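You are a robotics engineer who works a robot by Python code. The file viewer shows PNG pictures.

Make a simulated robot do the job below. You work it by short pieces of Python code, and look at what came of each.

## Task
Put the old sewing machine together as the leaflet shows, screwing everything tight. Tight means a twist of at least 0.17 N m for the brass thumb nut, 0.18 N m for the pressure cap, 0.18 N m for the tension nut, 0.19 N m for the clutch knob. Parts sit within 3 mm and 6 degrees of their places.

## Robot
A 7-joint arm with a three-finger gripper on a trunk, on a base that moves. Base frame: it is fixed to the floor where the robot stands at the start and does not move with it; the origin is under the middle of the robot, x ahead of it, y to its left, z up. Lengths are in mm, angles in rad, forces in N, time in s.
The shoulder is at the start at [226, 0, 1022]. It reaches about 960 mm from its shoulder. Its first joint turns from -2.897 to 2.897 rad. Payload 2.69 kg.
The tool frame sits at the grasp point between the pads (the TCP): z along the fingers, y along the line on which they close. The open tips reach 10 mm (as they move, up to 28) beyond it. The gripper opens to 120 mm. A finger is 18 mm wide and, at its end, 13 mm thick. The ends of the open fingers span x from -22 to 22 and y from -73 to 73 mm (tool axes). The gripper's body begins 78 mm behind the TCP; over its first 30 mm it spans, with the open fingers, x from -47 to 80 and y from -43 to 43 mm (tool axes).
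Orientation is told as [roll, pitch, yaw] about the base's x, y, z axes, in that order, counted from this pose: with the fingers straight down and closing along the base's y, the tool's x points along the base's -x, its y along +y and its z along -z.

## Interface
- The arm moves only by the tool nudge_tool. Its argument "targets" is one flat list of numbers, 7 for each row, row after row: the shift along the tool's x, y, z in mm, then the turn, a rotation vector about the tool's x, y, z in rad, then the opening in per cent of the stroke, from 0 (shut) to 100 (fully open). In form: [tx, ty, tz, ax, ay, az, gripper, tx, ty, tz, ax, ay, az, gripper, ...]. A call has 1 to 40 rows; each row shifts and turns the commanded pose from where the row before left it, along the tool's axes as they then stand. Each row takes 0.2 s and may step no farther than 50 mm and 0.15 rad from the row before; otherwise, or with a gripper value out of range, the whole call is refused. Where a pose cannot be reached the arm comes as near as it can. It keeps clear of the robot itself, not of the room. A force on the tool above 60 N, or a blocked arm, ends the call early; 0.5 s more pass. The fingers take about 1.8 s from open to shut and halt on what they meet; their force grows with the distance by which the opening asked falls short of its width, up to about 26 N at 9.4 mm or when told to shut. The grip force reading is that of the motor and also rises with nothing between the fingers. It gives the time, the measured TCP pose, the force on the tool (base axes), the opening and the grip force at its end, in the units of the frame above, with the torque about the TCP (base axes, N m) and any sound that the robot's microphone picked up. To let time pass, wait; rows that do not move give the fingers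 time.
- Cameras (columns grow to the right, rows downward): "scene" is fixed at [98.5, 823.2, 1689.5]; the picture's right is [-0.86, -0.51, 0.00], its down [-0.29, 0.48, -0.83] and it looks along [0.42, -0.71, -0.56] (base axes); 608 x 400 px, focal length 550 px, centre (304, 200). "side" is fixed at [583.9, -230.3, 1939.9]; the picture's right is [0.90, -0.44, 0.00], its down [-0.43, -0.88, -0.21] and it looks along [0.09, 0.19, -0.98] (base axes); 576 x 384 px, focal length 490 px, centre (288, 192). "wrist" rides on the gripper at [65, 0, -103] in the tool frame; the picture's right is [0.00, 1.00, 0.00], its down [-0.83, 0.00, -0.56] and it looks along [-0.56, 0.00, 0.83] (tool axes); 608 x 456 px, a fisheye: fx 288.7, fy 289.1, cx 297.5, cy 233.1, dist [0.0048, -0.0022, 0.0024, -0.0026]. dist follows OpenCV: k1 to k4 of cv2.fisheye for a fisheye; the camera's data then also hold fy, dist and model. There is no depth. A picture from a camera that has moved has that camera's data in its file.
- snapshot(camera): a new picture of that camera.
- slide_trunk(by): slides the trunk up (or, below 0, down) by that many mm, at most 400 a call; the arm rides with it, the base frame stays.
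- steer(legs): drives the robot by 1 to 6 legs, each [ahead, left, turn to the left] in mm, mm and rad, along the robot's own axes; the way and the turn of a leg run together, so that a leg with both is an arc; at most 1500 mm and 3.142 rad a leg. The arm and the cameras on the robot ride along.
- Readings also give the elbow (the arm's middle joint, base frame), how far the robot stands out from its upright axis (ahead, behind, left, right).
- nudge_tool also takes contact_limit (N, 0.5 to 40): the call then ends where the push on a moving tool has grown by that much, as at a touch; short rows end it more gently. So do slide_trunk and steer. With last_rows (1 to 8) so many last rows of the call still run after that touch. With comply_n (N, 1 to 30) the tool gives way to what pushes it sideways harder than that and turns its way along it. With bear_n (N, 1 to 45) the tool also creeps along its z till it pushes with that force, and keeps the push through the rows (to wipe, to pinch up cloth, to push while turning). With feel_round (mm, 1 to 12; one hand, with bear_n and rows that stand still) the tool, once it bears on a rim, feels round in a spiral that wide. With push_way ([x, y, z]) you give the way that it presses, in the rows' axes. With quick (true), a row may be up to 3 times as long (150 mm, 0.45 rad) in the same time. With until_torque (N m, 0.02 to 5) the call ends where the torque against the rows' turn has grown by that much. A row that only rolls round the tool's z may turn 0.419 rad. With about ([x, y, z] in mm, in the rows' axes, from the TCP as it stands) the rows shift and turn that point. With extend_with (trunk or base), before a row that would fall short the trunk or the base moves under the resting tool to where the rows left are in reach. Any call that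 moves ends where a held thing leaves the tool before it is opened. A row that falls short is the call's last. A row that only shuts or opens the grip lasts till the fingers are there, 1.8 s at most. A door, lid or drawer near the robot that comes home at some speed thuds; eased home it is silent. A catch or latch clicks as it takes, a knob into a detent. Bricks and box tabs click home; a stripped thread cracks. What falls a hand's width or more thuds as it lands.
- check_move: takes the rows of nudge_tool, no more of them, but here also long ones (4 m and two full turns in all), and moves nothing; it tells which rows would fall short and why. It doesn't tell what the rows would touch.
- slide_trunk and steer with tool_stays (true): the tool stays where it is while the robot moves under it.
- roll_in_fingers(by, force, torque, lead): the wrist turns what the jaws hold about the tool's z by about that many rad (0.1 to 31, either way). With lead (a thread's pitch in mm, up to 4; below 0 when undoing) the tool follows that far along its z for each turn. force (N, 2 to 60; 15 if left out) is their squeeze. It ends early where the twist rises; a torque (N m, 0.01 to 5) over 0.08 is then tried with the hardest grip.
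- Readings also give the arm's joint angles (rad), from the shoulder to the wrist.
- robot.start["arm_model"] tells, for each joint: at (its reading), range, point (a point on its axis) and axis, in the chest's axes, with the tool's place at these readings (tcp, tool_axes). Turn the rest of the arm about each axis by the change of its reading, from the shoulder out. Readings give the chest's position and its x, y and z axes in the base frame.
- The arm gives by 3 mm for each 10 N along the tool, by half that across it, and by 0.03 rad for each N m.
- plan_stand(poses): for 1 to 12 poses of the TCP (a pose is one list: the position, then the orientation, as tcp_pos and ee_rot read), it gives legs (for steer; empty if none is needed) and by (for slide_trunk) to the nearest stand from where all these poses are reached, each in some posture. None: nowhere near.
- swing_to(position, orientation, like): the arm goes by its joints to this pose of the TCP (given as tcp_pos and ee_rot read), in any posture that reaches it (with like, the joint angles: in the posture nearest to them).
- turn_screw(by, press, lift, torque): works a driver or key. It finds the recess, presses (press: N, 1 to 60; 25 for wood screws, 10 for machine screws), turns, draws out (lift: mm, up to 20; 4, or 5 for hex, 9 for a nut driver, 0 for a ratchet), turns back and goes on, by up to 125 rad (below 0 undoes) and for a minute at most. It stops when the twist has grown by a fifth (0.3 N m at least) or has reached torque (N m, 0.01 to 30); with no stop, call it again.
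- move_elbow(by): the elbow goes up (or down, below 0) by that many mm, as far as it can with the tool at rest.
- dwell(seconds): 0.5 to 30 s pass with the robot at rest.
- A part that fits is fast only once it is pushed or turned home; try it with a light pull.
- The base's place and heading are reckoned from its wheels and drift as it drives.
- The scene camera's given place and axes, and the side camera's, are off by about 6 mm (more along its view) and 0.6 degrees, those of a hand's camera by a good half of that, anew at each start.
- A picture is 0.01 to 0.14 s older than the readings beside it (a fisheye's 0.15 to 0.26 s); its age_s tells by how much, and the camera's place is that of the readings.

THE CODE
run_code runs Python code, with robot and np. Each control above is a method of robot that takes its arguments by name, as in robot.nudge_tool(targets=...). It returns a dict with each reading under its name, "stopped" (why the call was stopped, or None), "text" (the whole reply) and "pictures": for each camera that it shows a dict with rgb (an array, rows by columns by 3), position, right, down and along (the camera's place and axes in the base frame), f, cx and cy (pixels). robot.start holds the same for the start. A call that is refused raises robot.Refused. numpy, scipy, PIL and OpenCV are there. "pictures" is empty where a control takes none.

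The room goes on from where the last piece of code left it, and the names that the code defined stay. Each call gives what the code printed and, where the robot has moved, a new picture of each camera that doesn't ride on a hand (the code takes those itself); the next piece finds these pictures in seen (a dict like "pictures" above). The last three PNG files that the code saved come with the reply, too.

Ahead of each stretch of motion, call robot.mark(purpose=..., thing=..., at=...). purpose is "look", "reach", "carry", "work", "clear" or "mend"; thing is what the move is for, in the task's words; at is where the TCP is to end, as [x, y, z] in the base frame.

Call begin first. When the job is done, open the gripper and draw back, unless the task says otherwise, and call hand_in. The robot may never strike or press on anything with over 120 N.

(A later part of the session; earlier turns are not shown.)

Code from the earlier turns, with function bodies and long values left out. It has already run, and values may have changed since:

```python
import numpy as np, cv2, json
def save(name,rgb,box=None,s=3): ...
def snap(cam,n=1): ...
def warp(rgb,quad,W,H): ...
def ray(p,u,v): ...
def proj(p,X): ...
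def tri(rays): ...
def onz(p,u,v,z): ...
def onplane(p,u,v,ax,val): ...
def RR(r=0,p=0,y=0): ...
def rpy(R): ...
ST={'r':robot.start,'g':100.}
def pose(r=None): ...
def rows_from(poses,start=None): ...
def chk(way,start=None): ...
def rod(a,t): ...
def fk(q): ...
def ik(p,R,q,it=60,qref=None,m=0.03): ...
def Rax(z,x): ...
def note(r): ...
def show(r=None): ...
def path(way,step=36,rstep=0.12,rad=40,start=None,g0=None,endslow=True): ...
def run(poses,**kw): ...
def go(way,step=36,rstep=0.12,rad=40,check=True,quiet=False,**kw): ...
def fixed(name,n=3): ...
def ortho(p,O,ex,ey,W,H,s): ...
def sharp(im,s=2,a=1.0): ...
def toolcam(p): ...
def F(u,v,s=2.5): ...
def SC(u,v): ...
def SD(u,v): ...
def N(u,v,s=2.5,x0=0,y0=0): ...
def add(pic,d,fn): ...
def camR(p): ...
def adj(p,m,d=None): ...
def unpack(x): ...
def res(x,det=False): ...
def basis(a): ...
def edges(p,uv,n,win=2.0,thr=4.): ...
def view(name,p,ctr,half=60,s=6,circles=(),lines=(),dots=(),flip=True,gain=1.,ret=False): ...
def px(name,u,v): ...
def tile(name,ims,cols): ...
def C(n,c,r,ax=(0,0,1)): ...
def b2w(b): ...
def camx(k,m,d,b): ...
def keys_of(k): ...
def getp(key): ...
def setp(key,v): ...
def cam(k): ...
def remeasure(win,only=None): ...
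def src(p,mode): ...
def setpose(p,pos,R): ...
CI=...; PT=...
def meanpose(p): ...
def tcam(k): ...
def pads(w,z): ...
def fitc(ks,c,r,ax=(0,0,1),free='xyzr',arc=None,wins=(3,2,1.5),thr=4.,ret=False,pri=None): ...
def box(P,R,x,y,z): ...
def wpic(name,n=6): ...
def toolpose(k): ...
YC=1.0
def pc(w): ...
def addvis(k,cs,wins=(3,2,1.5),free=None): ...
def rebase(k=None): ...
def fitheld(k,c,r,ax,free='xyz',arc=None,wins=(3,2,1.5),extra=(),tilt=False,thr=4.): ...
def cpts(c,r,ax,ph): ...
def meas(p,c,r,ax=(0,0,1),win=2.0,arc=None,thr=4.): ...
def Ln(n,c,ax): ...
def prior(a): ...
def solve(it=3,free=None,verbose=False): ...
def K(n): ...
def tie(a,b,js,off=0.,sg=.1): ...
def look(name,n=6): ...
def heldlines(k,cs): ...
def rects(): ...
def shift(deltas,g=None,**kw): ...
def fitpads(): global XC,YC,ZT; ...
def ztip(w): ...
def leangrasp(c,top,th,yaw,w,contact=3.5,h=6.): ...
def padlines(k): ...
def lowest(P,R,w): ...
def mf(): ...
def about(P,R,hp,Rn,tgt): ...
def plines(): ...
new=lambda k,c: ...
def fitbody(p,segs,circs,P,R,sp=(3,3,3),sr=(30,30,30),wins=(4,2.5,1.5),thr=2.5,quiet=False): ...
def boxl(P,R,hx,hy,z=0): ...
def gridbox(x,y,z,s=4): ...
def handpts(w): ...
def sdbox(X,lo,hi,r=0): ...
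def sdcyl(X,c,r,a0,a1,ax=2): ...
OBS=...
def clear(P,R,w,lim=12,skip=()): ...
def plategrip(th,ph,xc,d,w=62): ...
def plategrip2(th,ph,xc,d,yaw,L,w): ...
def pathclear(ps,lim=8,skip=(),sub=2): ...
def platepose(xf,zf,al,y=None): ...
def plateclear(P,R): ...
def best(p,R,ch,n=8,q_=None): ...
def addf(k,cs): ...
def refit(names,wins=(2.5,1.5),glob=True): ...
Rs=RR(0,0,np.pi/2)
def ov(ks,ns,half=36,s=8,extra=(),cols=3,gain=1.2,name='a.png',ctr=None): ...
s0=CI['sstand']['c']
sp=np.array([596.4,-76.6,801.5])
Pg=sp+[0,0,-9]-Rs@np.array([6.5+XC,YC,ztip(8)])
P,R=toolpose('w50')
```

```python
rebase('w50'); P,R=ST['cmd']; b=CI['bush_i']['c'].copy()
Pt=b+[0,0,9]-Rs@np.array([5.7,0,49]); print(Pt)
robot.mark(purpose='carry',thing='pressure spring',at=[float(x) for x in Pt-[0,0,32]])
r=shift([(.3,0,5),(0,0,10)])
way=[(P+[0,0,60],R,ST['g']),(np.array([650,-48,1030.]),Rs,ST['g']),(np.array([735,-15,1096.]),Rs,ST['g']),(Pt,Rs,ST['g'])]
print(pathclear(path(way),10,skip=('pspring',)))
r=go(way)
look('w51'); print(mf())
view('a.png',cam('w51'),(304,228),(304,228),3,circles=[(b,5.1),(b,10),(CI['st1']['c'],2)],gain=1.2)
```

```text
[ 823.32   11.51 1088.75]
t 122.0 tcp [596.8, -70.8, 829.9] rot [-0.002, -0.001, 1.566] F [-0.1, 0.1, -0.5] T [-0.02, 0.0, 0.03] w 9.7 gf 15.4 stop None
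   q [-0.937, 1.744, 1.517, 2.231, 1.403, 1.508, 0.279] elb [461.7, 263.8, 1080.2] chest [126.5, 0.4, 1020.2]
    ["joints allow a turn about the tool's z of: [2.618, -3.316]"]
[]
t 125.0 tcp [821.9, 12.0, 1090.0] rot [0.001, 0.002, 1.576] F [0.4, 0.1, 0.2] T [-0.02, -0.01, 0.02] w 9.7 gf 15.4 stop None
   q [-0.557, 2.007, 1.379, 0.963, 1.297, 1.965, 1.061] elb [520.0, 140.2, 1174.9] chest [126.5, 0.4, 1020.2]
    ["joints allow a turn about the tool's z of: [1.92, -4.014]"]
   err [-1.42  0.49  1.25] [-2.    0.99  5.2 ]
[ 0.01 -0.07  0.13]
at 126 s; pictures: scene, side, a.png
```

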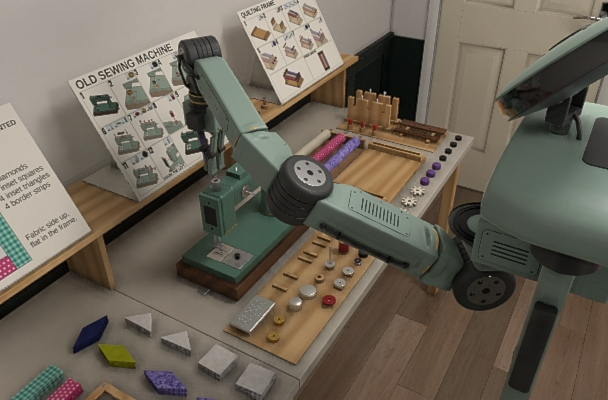

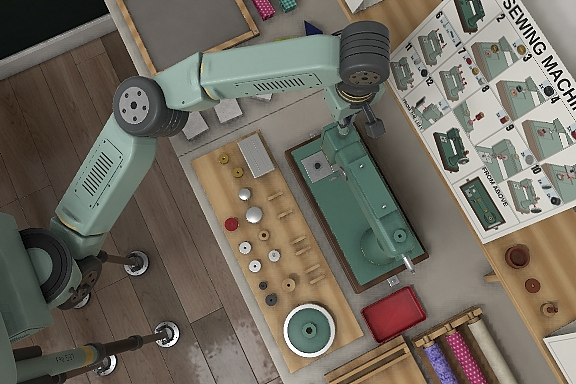

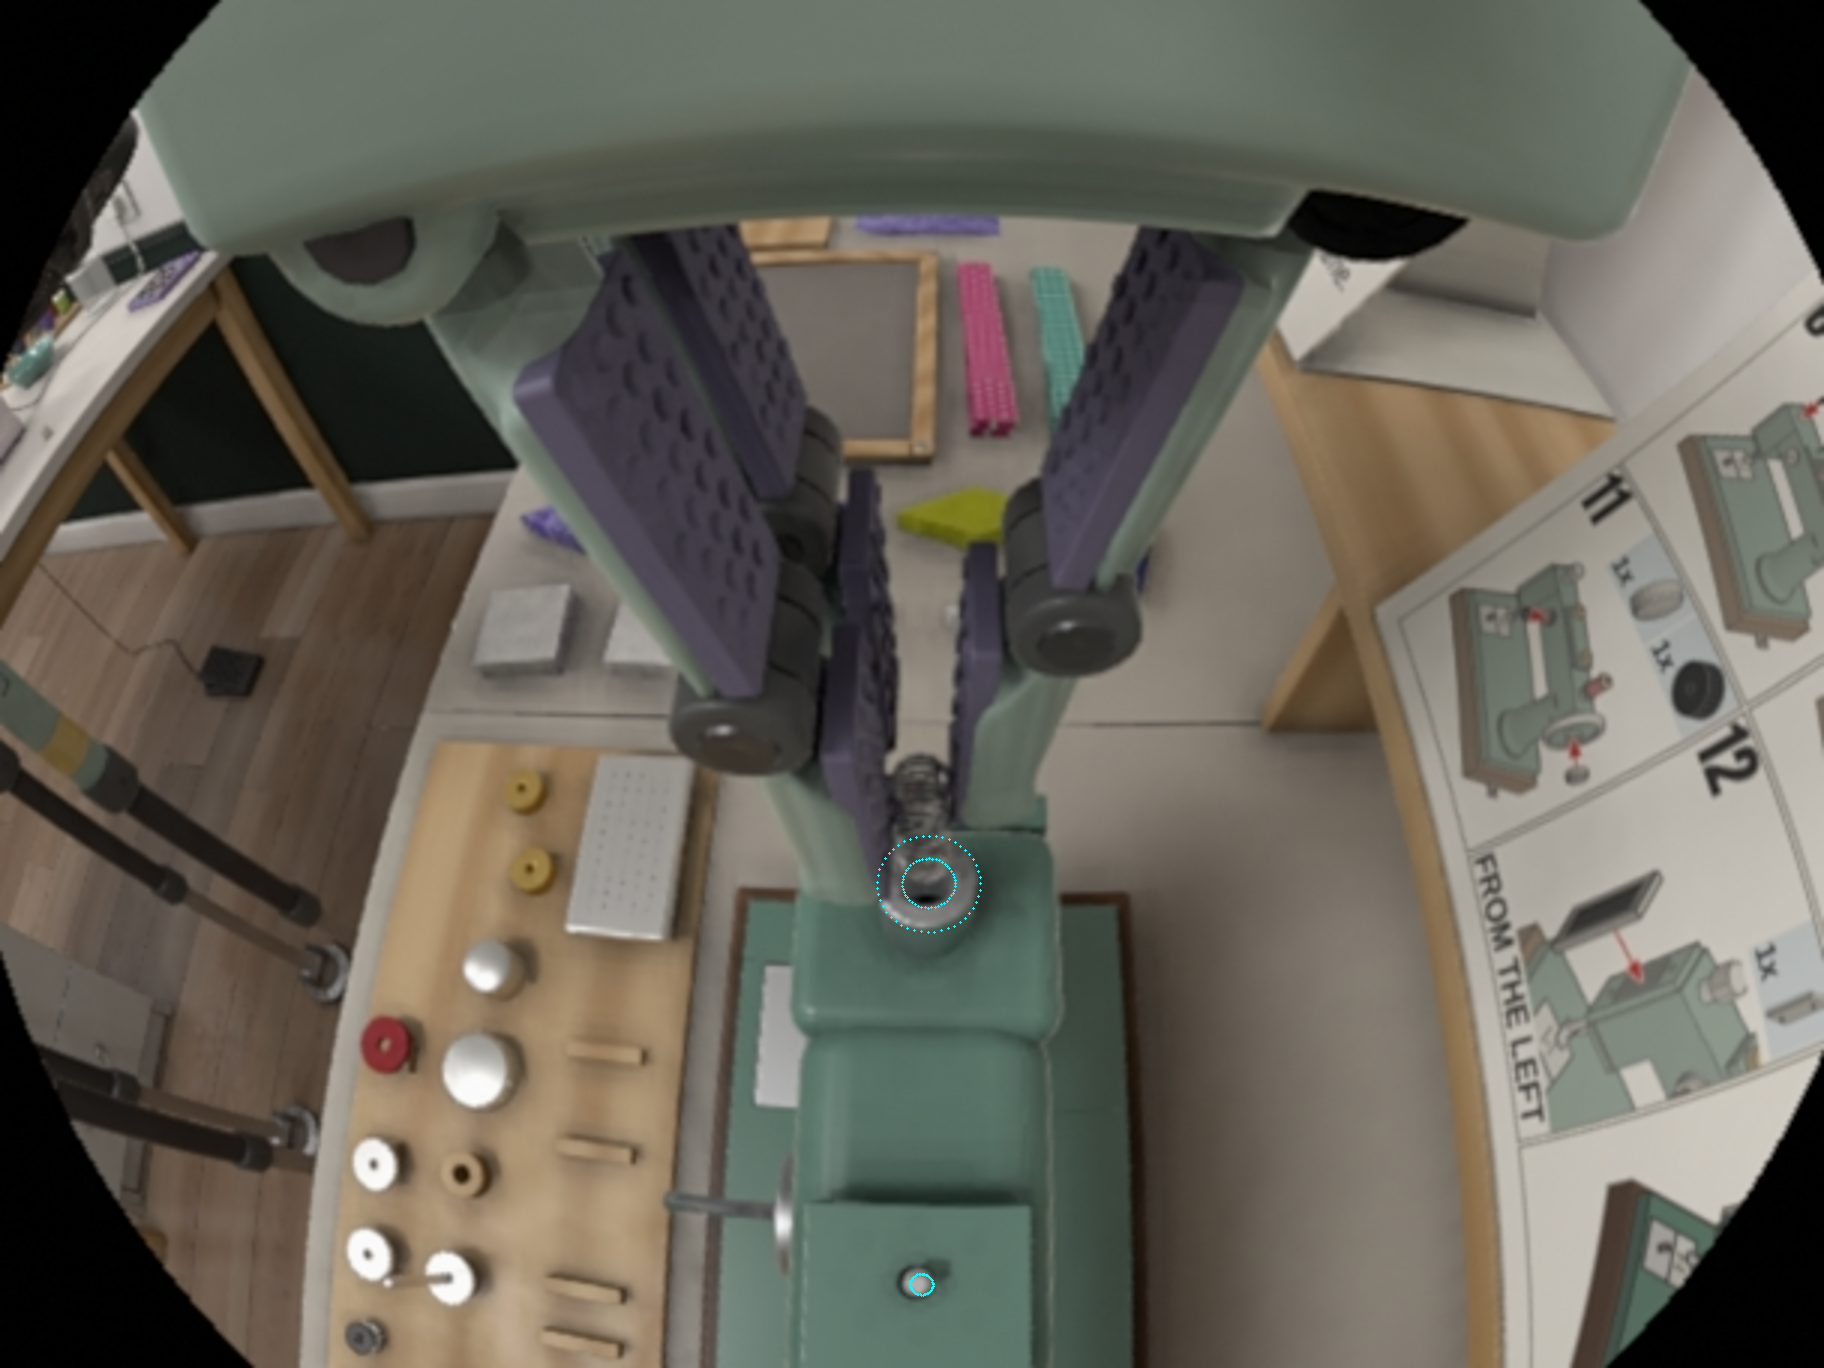

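```python
addvis('w51',['felt','disc1','disc2','nutA_o','nutB_o','pin_o','st1',('bush_o',(0,65)),('bush_i',(0,90))])
P,R=toolpose('w51'); print(P-Pt,rpy(R)*1000, 'bush in tool',R.T@(b-P))
fixed('f51')
hs=[([5.7,0,14.9],4.5,(0,0,1)),([5.7,0,49],4.5,(0,0,1))]
hs=[(np.array(a,float),r_,np.array(x,float)) for a,r_,x in hs]
cs=heldlines('w51',hs)+[(b,5.1),(b,10)]
tile('a.png',[view('x',cam('w51'),P+R@[5.7,0,38],(28,42),12,ret=True,gain=1.4),view('x',cam('w51'),P+R@[5.7,0,38],(28,42),12,circles=cs,ret=True,gain=1.4)],2)
tile('b.png',[view('x',cam(k),b+[0,0,20],(24,24),16,circles=c_,ret=True,gain=1.2) for c_ in ((),cs) for k in ('f51_scene','f51_side')],2)
```

```text
w51 d [ 0.81 -0.67 -0.61  1.24  0.66 -0.73] [('felt', 26, 0.19), ('disc1', 23, 0.15), ('disc2', 23, 0.11), ('nutA_o', 19, 0.16), ('nutB_o', 20, 0.23), ('pin_o', 23, 0.25), ('st1', 12, 0.72), ('bush_o', 17, 0.21), ('bush_i', 13, 0.43)]
[-0.36  0.26  0.33] [  -2.23   -0.71 1575.35] bush in tool [ 6.   -0.2  58.33]
at 126 s; pictures: a.png, b.png
```

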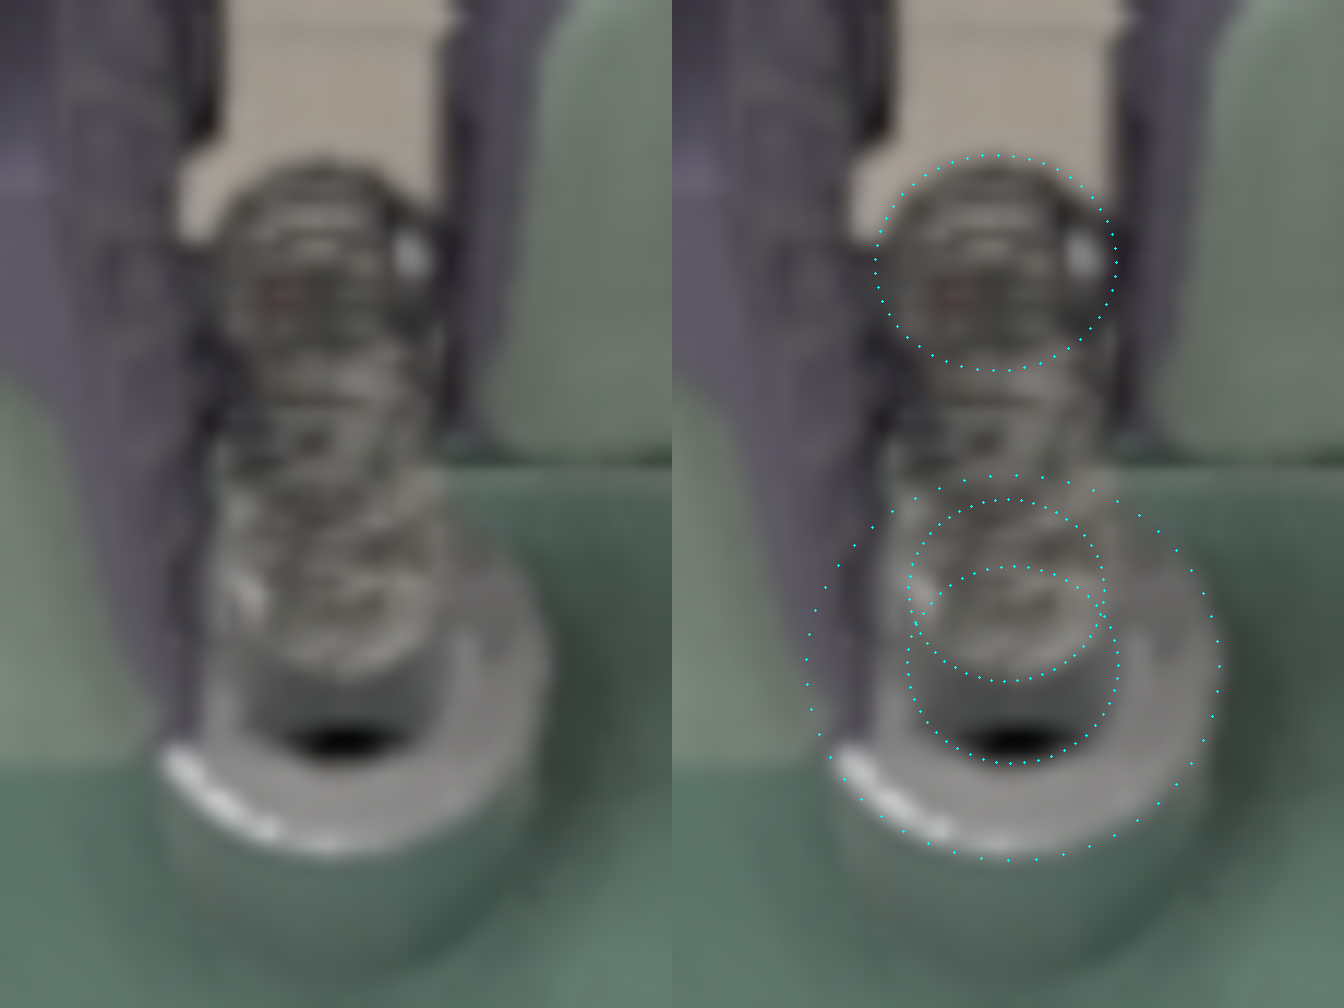

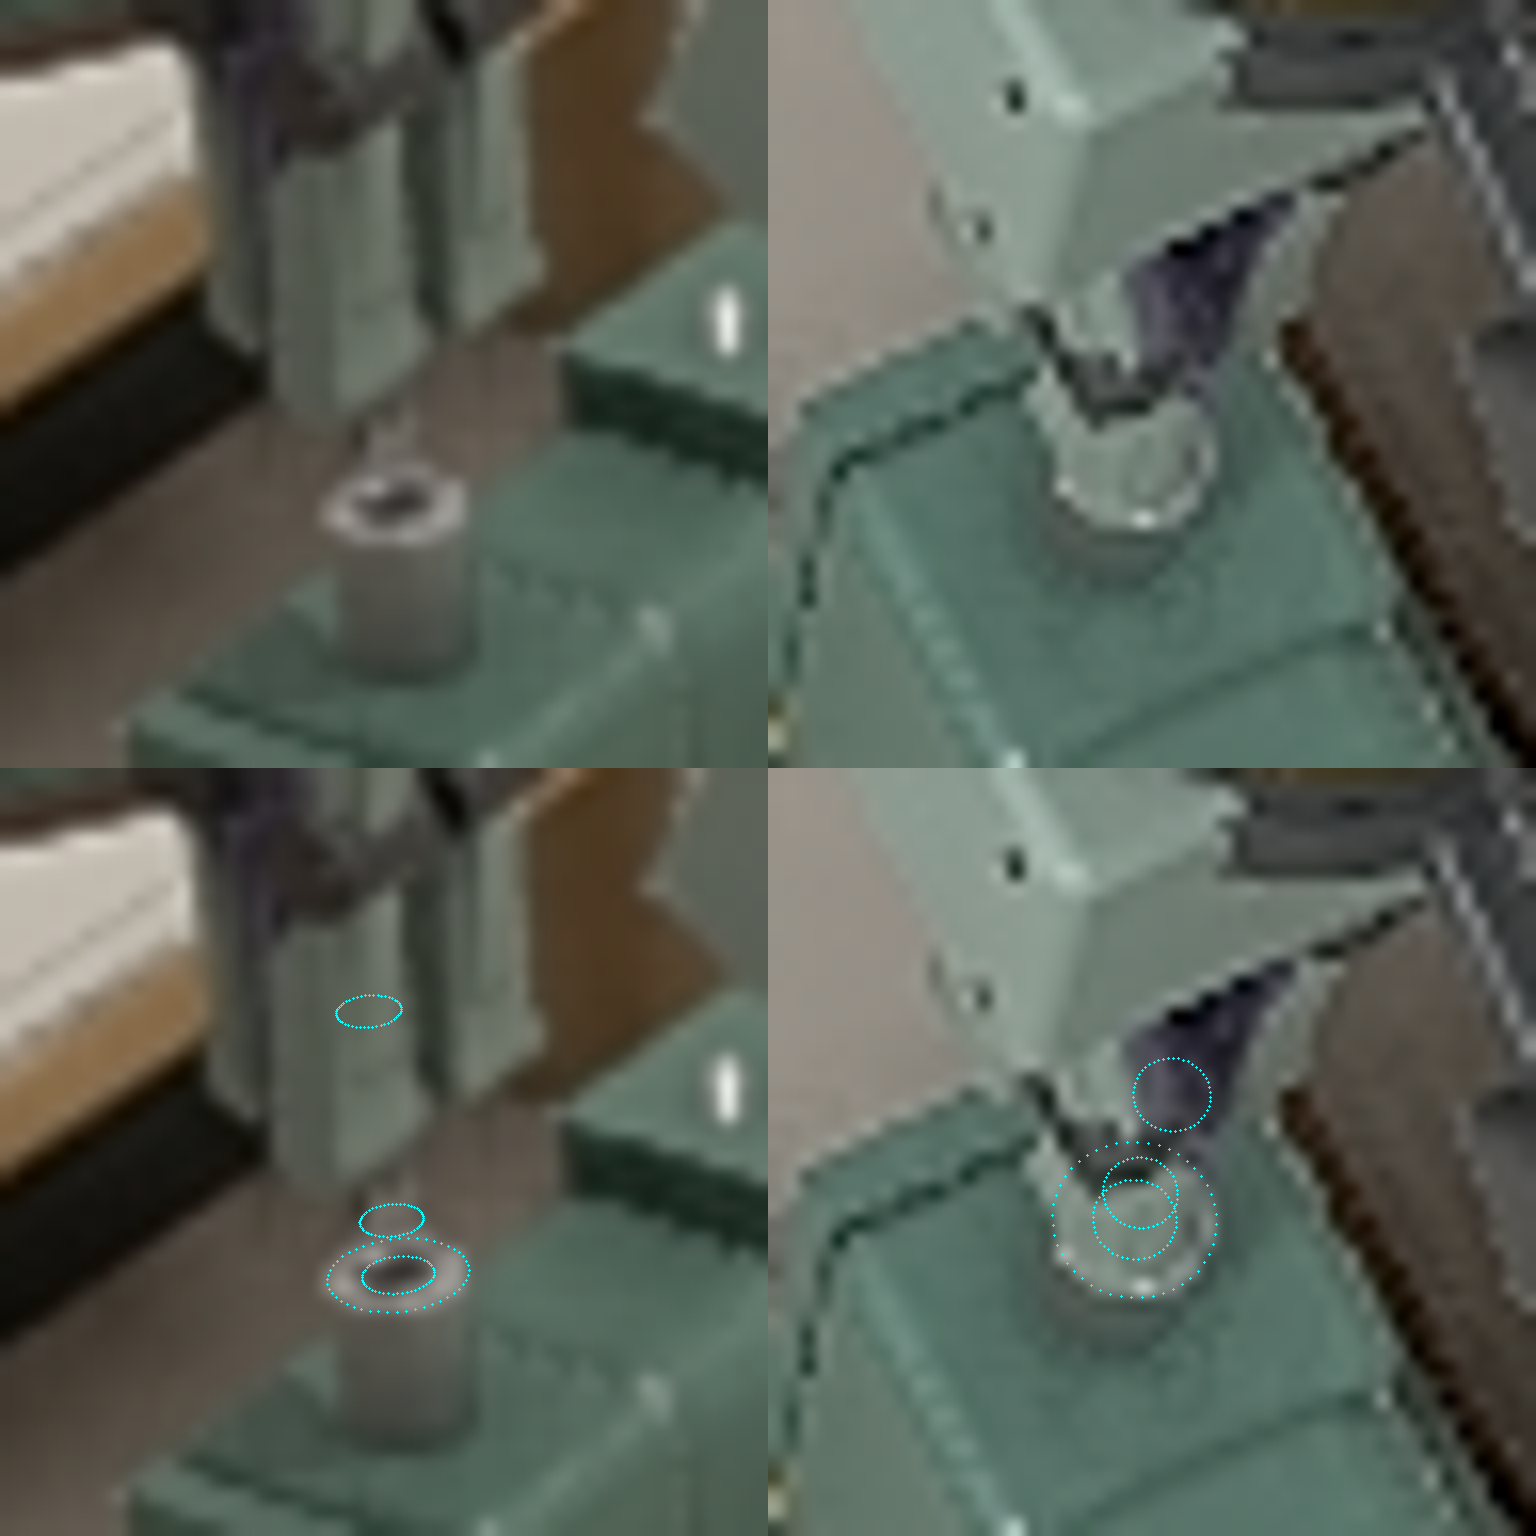

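```python
rebase('w51')
r=shift([(.2,-.2,-4),(0,0,-4),(0,0,-3),(0,0,-4),(0,0,-5),(0,0,-5),(0,0,-3.5),(0,0,-2.5),(0,0,-1.5)],contact_limit=2.5)
look('w52'); print(mf()); addvis('w52',['felt','disc1','disc2','nutA_o','nutB_o','pin_o','st1',('bush_o',(10,45))])
P,R=toolpose('w52'); print(P-Pt,rpy(R)*1000, 'bush in tool',R.T@(b-P))
cs=heldlines('w52',hs)+[(b,5.1),(b,10)]
tile('a.png',[view('x',cam('w52'),P+R@[5.7,0,28],(38,42),10,ret=True,gain=1.4),view('x',cam('w52'),P+R@[5.7,0,28],(38,42),10,circles=cs,ret=True,gain=1.4)],2)
```

```text
t 127.1 tcp [823.7, 12.9, 1075.1] rot [-0.003, 0.001, 1.576] F [-0.9, 0.8, 1.0] T [0.0, 0.07, 0.01] w 9.7 gf 15.7 stop stopped in row 5: the force on the tool changed by as much as was asked; the commanded pose now lies on the row's line, as far along as the tool got
   q [-0.574, 1.988, 1.381, 1.004, 1.302, 1.941, 1.045] elb [517.9, 147.8, 1169.2] chest [126.6, 0.5, 1020.2]
    ["joints allow a turn about the tool's z of: [1.92, -4.014]", "stopped in row 5: the force on the tool changed by as much as was asked; the commanded pose now lies on the row's line, as far along as the tool got"]
[0.07 0.09 0.3 ]
w52 d [ 1.28 -0.78 -0.35  0.7   1.98 -0.74] [('felt', 26, 0.22), ('disc1', 23, 0.09), ('disc2', 23, 0.13), ('nutA_o', 18, 0.22), ('nutB_o', 19, 0.24), ('pin_o', 24, 0.2), ('st1', 12, 0.14), ('bush_o', 13, 0.15)]
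[  1.35   0.89 -13.78] [  -0.64   -0.33 1575.69] bush in tool [ 6.6   1.41 44.22]
at 128 s; pictures: scene, side, a.png
```

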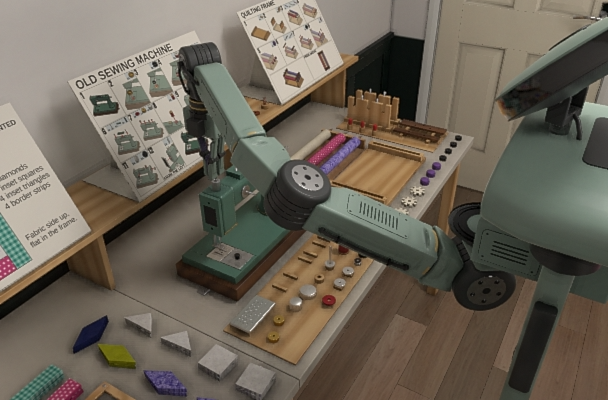

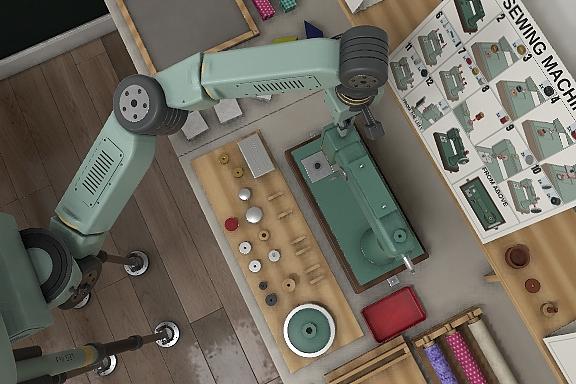

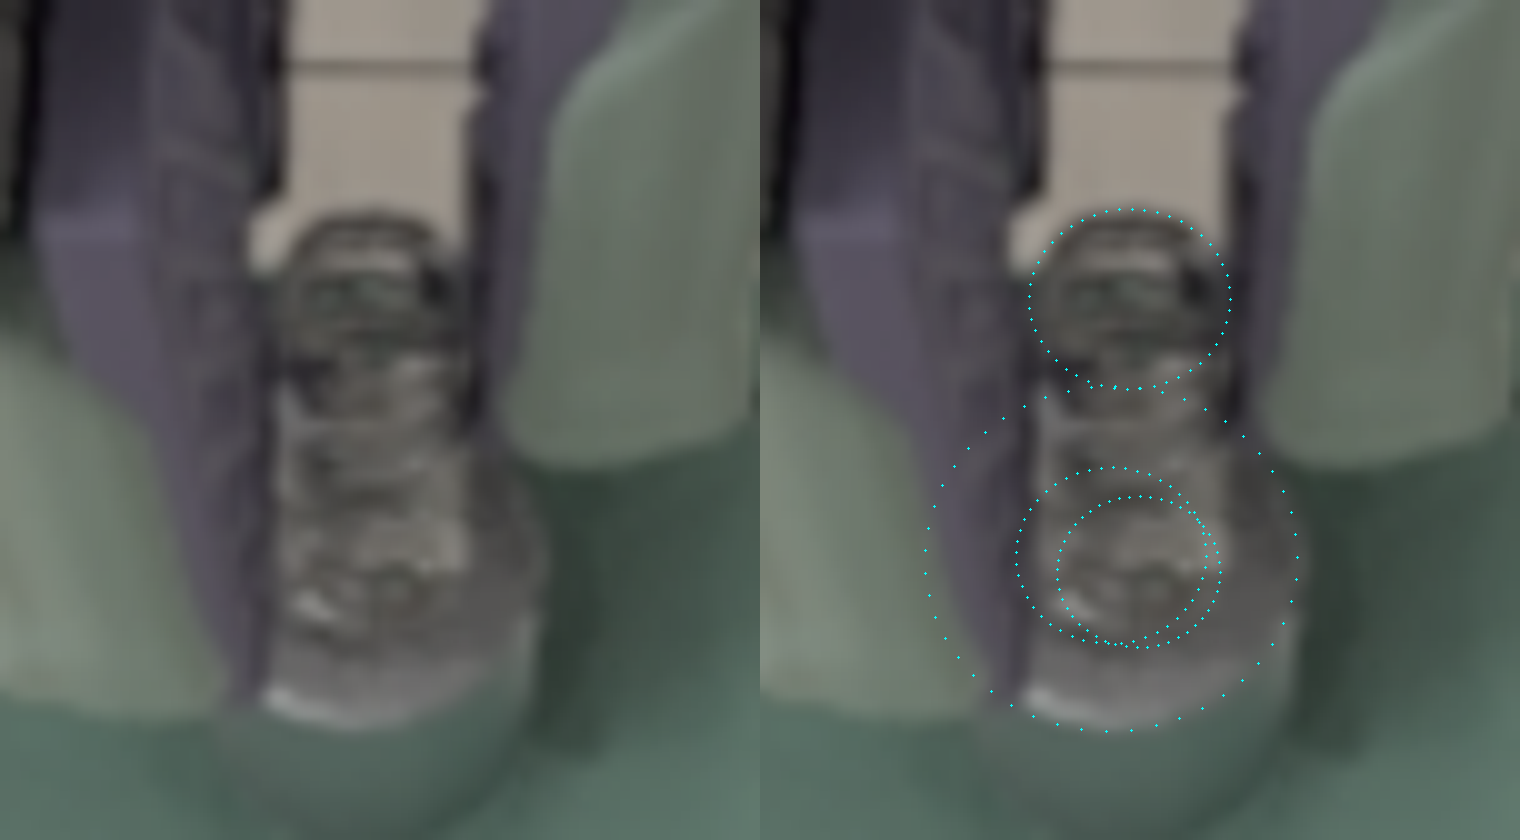

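```python
rebase('w52')
r=shift([(-.9,-.7,-2),(0,0,-4),(0,0,-4),(0,0,-4),(0,0,-2.5),(0,0,-1.5),(0,0,-1)],contact_limit=4)
look('w53'); print(mf()); addvis('w53',['felt','disc1','disc2','nutA_o','nutB_o','pin_o','st1',('bush_o',(15,35))])
P,R=toolpose('w53'); print(P-Pt,rpy(R)*1000, 'bush in tool',R.T@(b-P))
cs=heldlines('w53',hs)+[(b,5.1),(b,10)]
tile('a.png',[view('x',cam('w53'),P+R@[5.7,0,28],(38,42),10,ret=True,gain=1.4),view('x',cam('w53'),P+R@[5.7,0,28],(38,42),10,circles=cs,ret=True,gain=1.4)],2)
```

```text
t 129.9 tcp [823.5, 11.0, 1056.8] rot [-0.003, 0.001, 1.576] F [-0.1, -0.5, 0.0] T [0.02, -0.03, -0.01] w 9.7 gf 15.7 stop stopped in row 7: the force on the tool changed by as much as was asked; the commanded pose now lies on the row's line, as far along as the tool got
   q [-0.6, 1.962, 1.384, 1.065, 1.304, 1.911, 1.018] elb [519.0, 155.2, 1162.1] chest [126.5, 0.4, 1020.2]
    ["joints allow a turn about the tool's z of: [1.92, -4.014]", "stopped in row 7: the force on the tool changed by as much as was asked; the commanded pose now lies on the row's line, as far along as the tool got"]
[-0.06 -0.17  0.48]
w53 d [ 0.6  -0.66 -1.03  2.18  3.91 -0.9 ] [('felt', 27, 0.11), ('disc1', 24, 0.09), ('disc2', 24, 0.11), ('nutA_o', 19, 0.2), ('nutB_o', 19, 0.29), ('pin_o', 25, 0.19), ('st1', 12, 0.39), ('bush_o', 10, 0.43)]
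[  0.26  -0.23 -32.61] [   1.02   -1.7  1575.39] bush in tool [ 5.51  0.26 25.38]
at 130 s; pictures: scene, side, a.png
```

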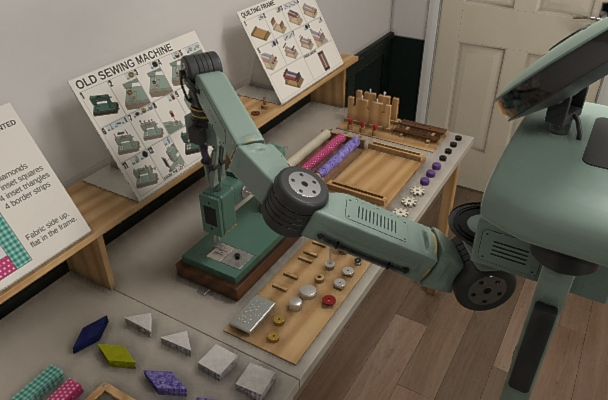

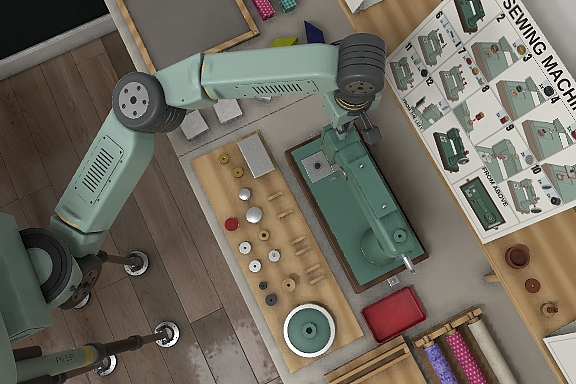

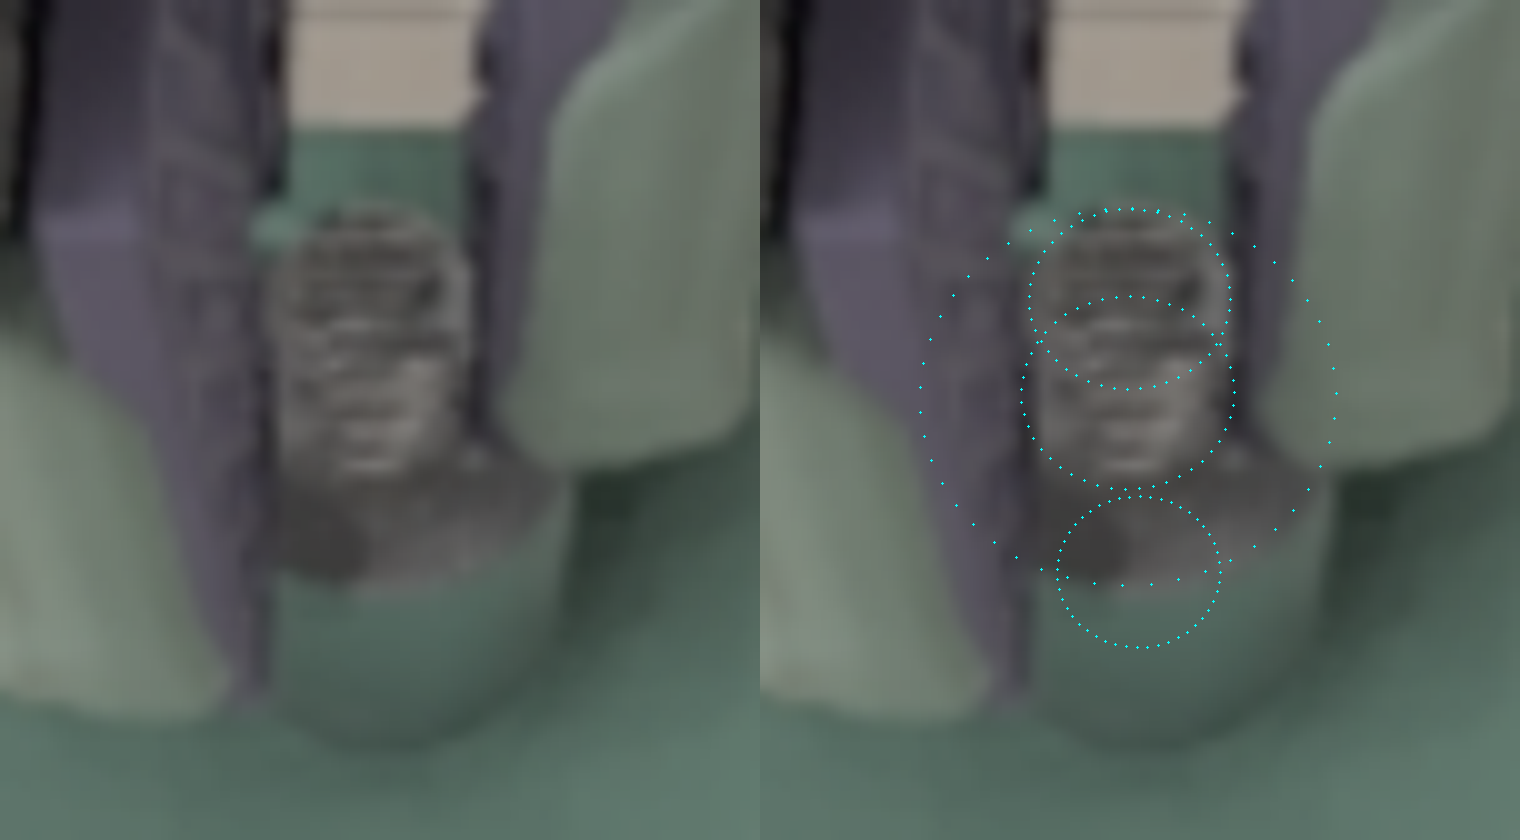

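```python
rebase('w53'); P,R=ST['cmd']
robot.mark(purpose='clear',thing='pressure spring',at=[float(x) for x in P+[0,0,26]])
r=shift([(0,0,0,pc(20))])
r=go([(P+[0,0,26],R,pc(22))],step=16)
look('w54'); addvis('w54',['felt','disc1','disc2','nutA_o','nutB_o','pin_o','st1',('bush_o',(0,80))])
fixed('f54')
cs=[(b,5.1),(b,10),(b+[0,0,10],4.5)]
tile('a.png',[view('x',cam('w54'),b,(38,42),10,ret=True,gain=1.4),view('x',cam('w54'),b,(38,42),10,circles=cs,ret=True,gain=1.4)],2)
ch=np.array(ST['r']['chest position'])
for nm,p,y,d in [('pin hover',(823,-218,1092),1.57,(0,0)),('pin seat',(823,-218,1046),1.57,(0,0)),('nut2',(823,-161,1062),1.57,(0,0)),('cap',(823,6,1085),1.57,(0,0)),('nutA pick',(589,139,797),1.57,(0,0)),
   ('felt top',(823,-224,1110),1.57,(10,-300)),('spool top',(823,-224,1138),1.57,(10,-300)),('spool top',(823,-224,1138),1.57,(20,-300)),('felt pick',(537,-18,800),1.57,(10,-300)),('felt pick',(537,-18,800),2.2,(10,-300)),('spool pick',(596,-207,820),1.57,(10,-300))]:
    bb=best(p,RR(0,0,y),ch+[d[0],d[1],0]); print(nm,y,d,bb and (round(bb[0],2),bb[1]))
```

```text
t 131.0 tcp [823.6, 10.9, 1056.7] rot [-0.003, 0.001, 1.576] F [0.5, 0.3, -0.8] T [0.0, 0.02, -0.01] w 19.7 gf 0.0 stop None
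   q [-0.599, 1.962, 1.384, 1.065, 1.304, 1.911, 1.018] elb [519.0, 155.2, 1162.1] chest [126.6, 0.4, 1020.2]
    ['mean force: [0.01, 0.04, 0.53]', "joints allow a turn about the tool's z of: [1.92, -4.014]"]
t 132.0 tcp [822.0, 11.1, 1082.9] rot [-0.003, 0.003, 1.576] F [-0.6, -0.5, 0.1] T [-0.03, 0.04, 0.02] w 21.5 gf 0.1 stop None
   q [-0.567, 1.998, 1.377, 0.991, 1.297, 1.951, 1.047] elb [517.6, 145.6, 1173.5] chest [126.5, 0.4, 1020.2]
    ["joints allow a turn about the tool's z of: [1.92, -4.014]"]
   err [-1.58 -0.19  0.76] [-4.68 -4.04  0.62]
w54 d [ 0.98 -0.65 -0.54  0.36  2.3   0.38] [('felt', 26, 0.17), ('disc1', 23, 0.14), ('disc2', 23, 0.12), ('nutA_o', 18, 0.15), ('nutB_o', 20, 0.35), ('pin_o', 24, 0.29), ('st1', 12, 0.56), ('bush_o', 21, 0.12)]
pin hover 1.57 (0, 0) (np.float64(0.06), array([-0.01,  2.05,  1.58,  0.64,  1.26,  1.94,  0.88]))
pin seat 1.57 (0, 0) (np.float64(0.13), array([-0.1 ,  2.03,  1.65,  0.83,  1.17,  1.82,  0.8 ]))
nut2 1.57 (0, 0) (np.float64(0.1), array([-0.24,  1.99,  1.46,  0.91,  1.29,  1.9 ,  0.82]))
cap 1.57 (0, 0) (np.float64(0.09), array([-0.57,  2.07,  1.51,  0.99,  1.17,  1.89,  1.07]))
nutA pick 1.57 (0, 0) (np.float64(0.36), array([-1.46,  1.77,  1.64,  2.2 ,  1.45,  1.4 ,  0.85]))
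felt top 1.57 (10, -300) (np.float64(0.05), array([-0.67,  2.11,  1.52,  0.93,  1.15,  1.92,  1.21]))
spool top 1.57 (10, -300) None
spool top 1.57 (20, -300) None
felt pick 1.57 (10, -300) (np.float64(0.44), array([-1.82,  1.62,  1.56,  2.12,  1.52,  1.56,  1.26]))
felt pick 2.2 (10, -300) (np.float64(0.44), array([-1.82,  1.64,  1.57,  2.12,  1.51,  1.53,  0.63]))
spool pick 1.57 (10, -300) (np.float64(0.31), array([-1.39,  1.68,  1.52,  2.25,  1.45,  1.55,  0.7 ]))
at 133 s; pictures: scene, side, a.png
```

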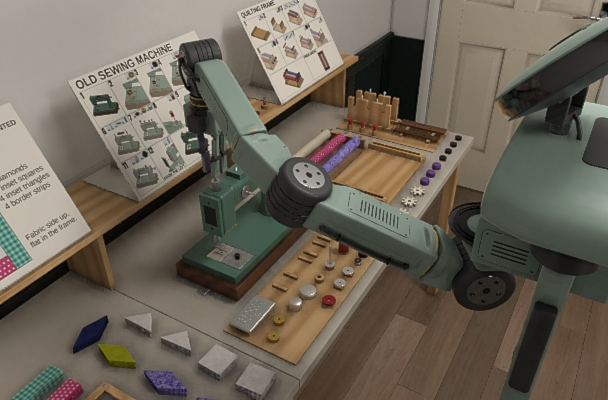

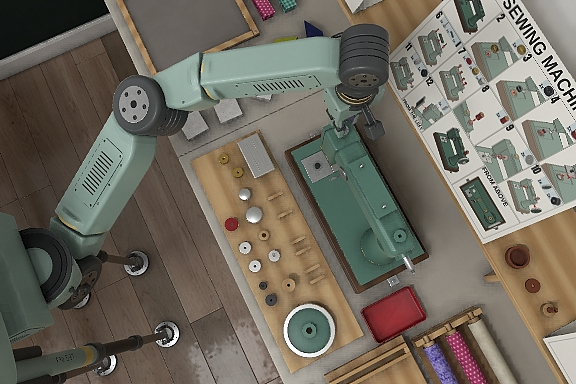

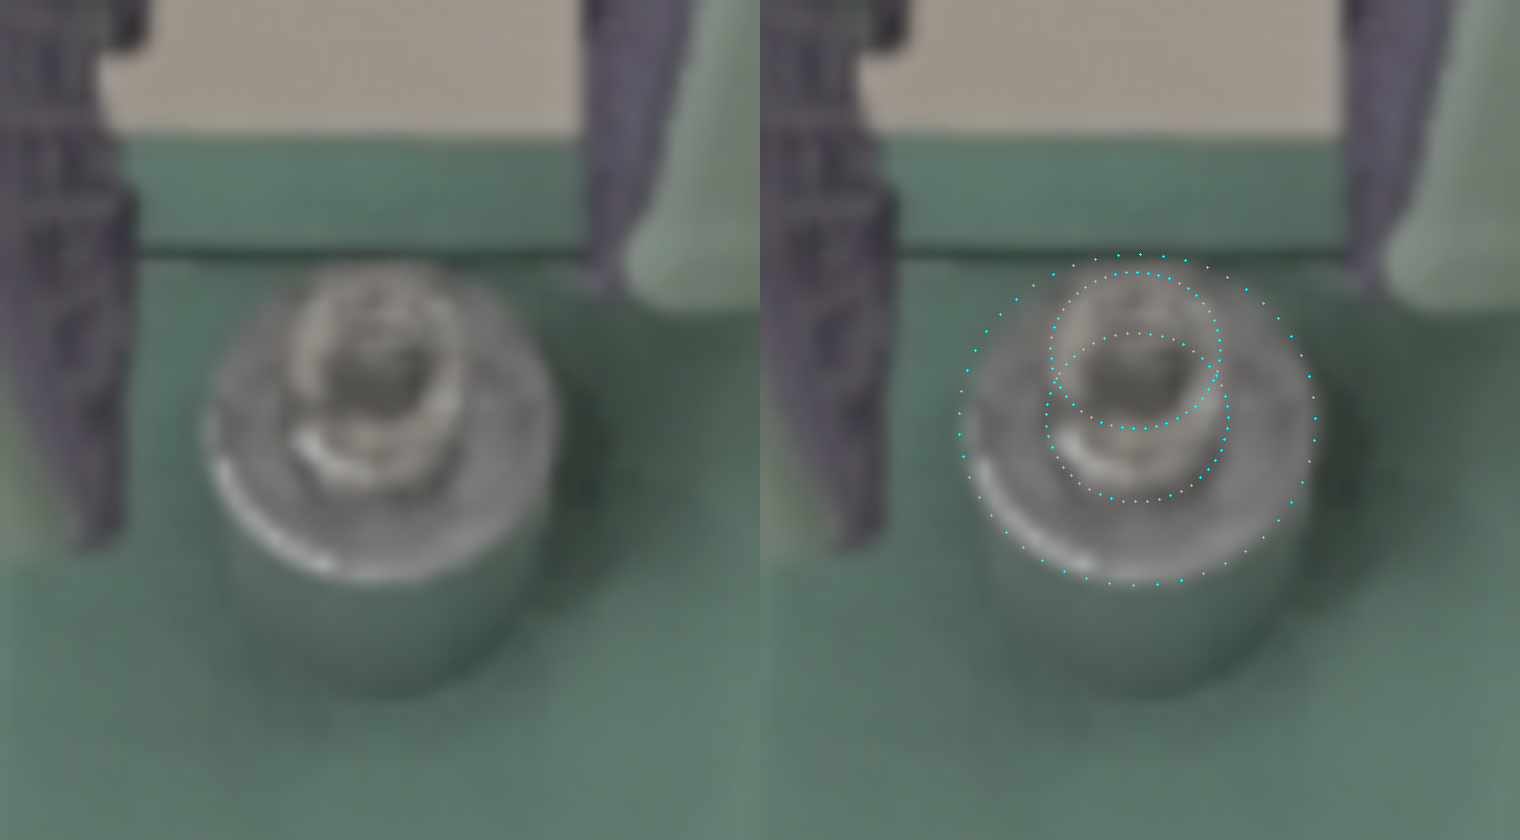

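```python
OBS.pop('pspring',None)
OBS['bush']=lambda X:np.minimum(np.maximum(np.hypot(X[:,0]-823.3,X[:,1]-6)-10.5,X[:,2]-1031),np.maximum(np.hypot(X[:,0]-823.3,X[:,1]-6)-5,X[:,2]-1041.5))
sd=solve(2); pn=CI['pin_o']['c'].copy(); print(pn,PT['pintop'])
rebase('w54'); P,R=ST['cmd']
Pg=pn+[0,0,1.0]-Rs@np.array([6.5+XC,YC,25.]); print(Pg)
way=[(np.array([770,-5,1088.]),Rs,pc(22)),(np.array([690,-55,1030.]),Rs,pc(22)),(Pg+[0,0,95],Rs,pc(22)),(Pg+[0,0,60],Rs,pc(22)),(Pg+[0,0,12],Rs,pc(22))]
print(pathclear(path(way,rad=30),8))
robot.mark(purpose='reach',thing='spool pin',at=[float(x) for x in Pg])
r=go(way,rad=30)
look('w55'); addvis('w55',['disc2',('pin_o',(0,60)),'spool_o','cap_o',('sstand',(0,60))])
P,R=toolpose('w55'); print(P-Pg,rpy(R)*1000, R.T@(pn-P))
view('a.png',cam('w55'),(304,228),(304,228),3,circles=[(pn,13),(pn+[0,0,54],3),(CI['spool_o']['c'],15),(CI['tnut']['c'],14),(CI['tspr']['c'],9.3)],gain=1.2)
```

```text
[ 596.44 -131.13  781.63] [ 596.3  -131.17  835.53]
[ 596.45 -125.43  807.63]
[(11, (7.9, 'f1tip', 'pin')), (12, (7.9, 'f1tip', 'pin')), (12, (7.9, 'f1tip', 'pin')), (13, (7.9, 'f1tip', 'pin')), (13, (7.9, 'f1tip', 'pin'))]
t 135.9 tcp [597.0, -124.8, 820.1] rot [0.003, -0.008, 1.569] F [0.0, 0.1, -0.1] T [-0.01, 0.04, 0.03] w 21.5 gf 0.0 stop None
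   q [-0.775, 1.766, 1.566, 2.189, 1.407, 1.468, 0.169] elb [502.5, 220.8, 1091.0] chest [126.5, 0.4, 1020.2]
    ["joints allow a turn about the tool's z of: [2.793, -3.142]"]
   err [0.55 0.63 0.47] [ 8.    2.99 -1.78]
w55 d [-1.04 -0.15  0.08 -1.33 -0.39 -1.79] [('disc2', 68, 0.21), ('pin_o', 22, 0.57), ('spool_o', 52, 0.22), ('cap_o', 37, 0.2), ('sstand', 15, 0.2)]
[-0.85  0.99 12.84] [   2.73   -6.21 1567.36] [ 6.92 -0.97 38.8 ]
at 136 s; pictures: scene, side, a.png
```

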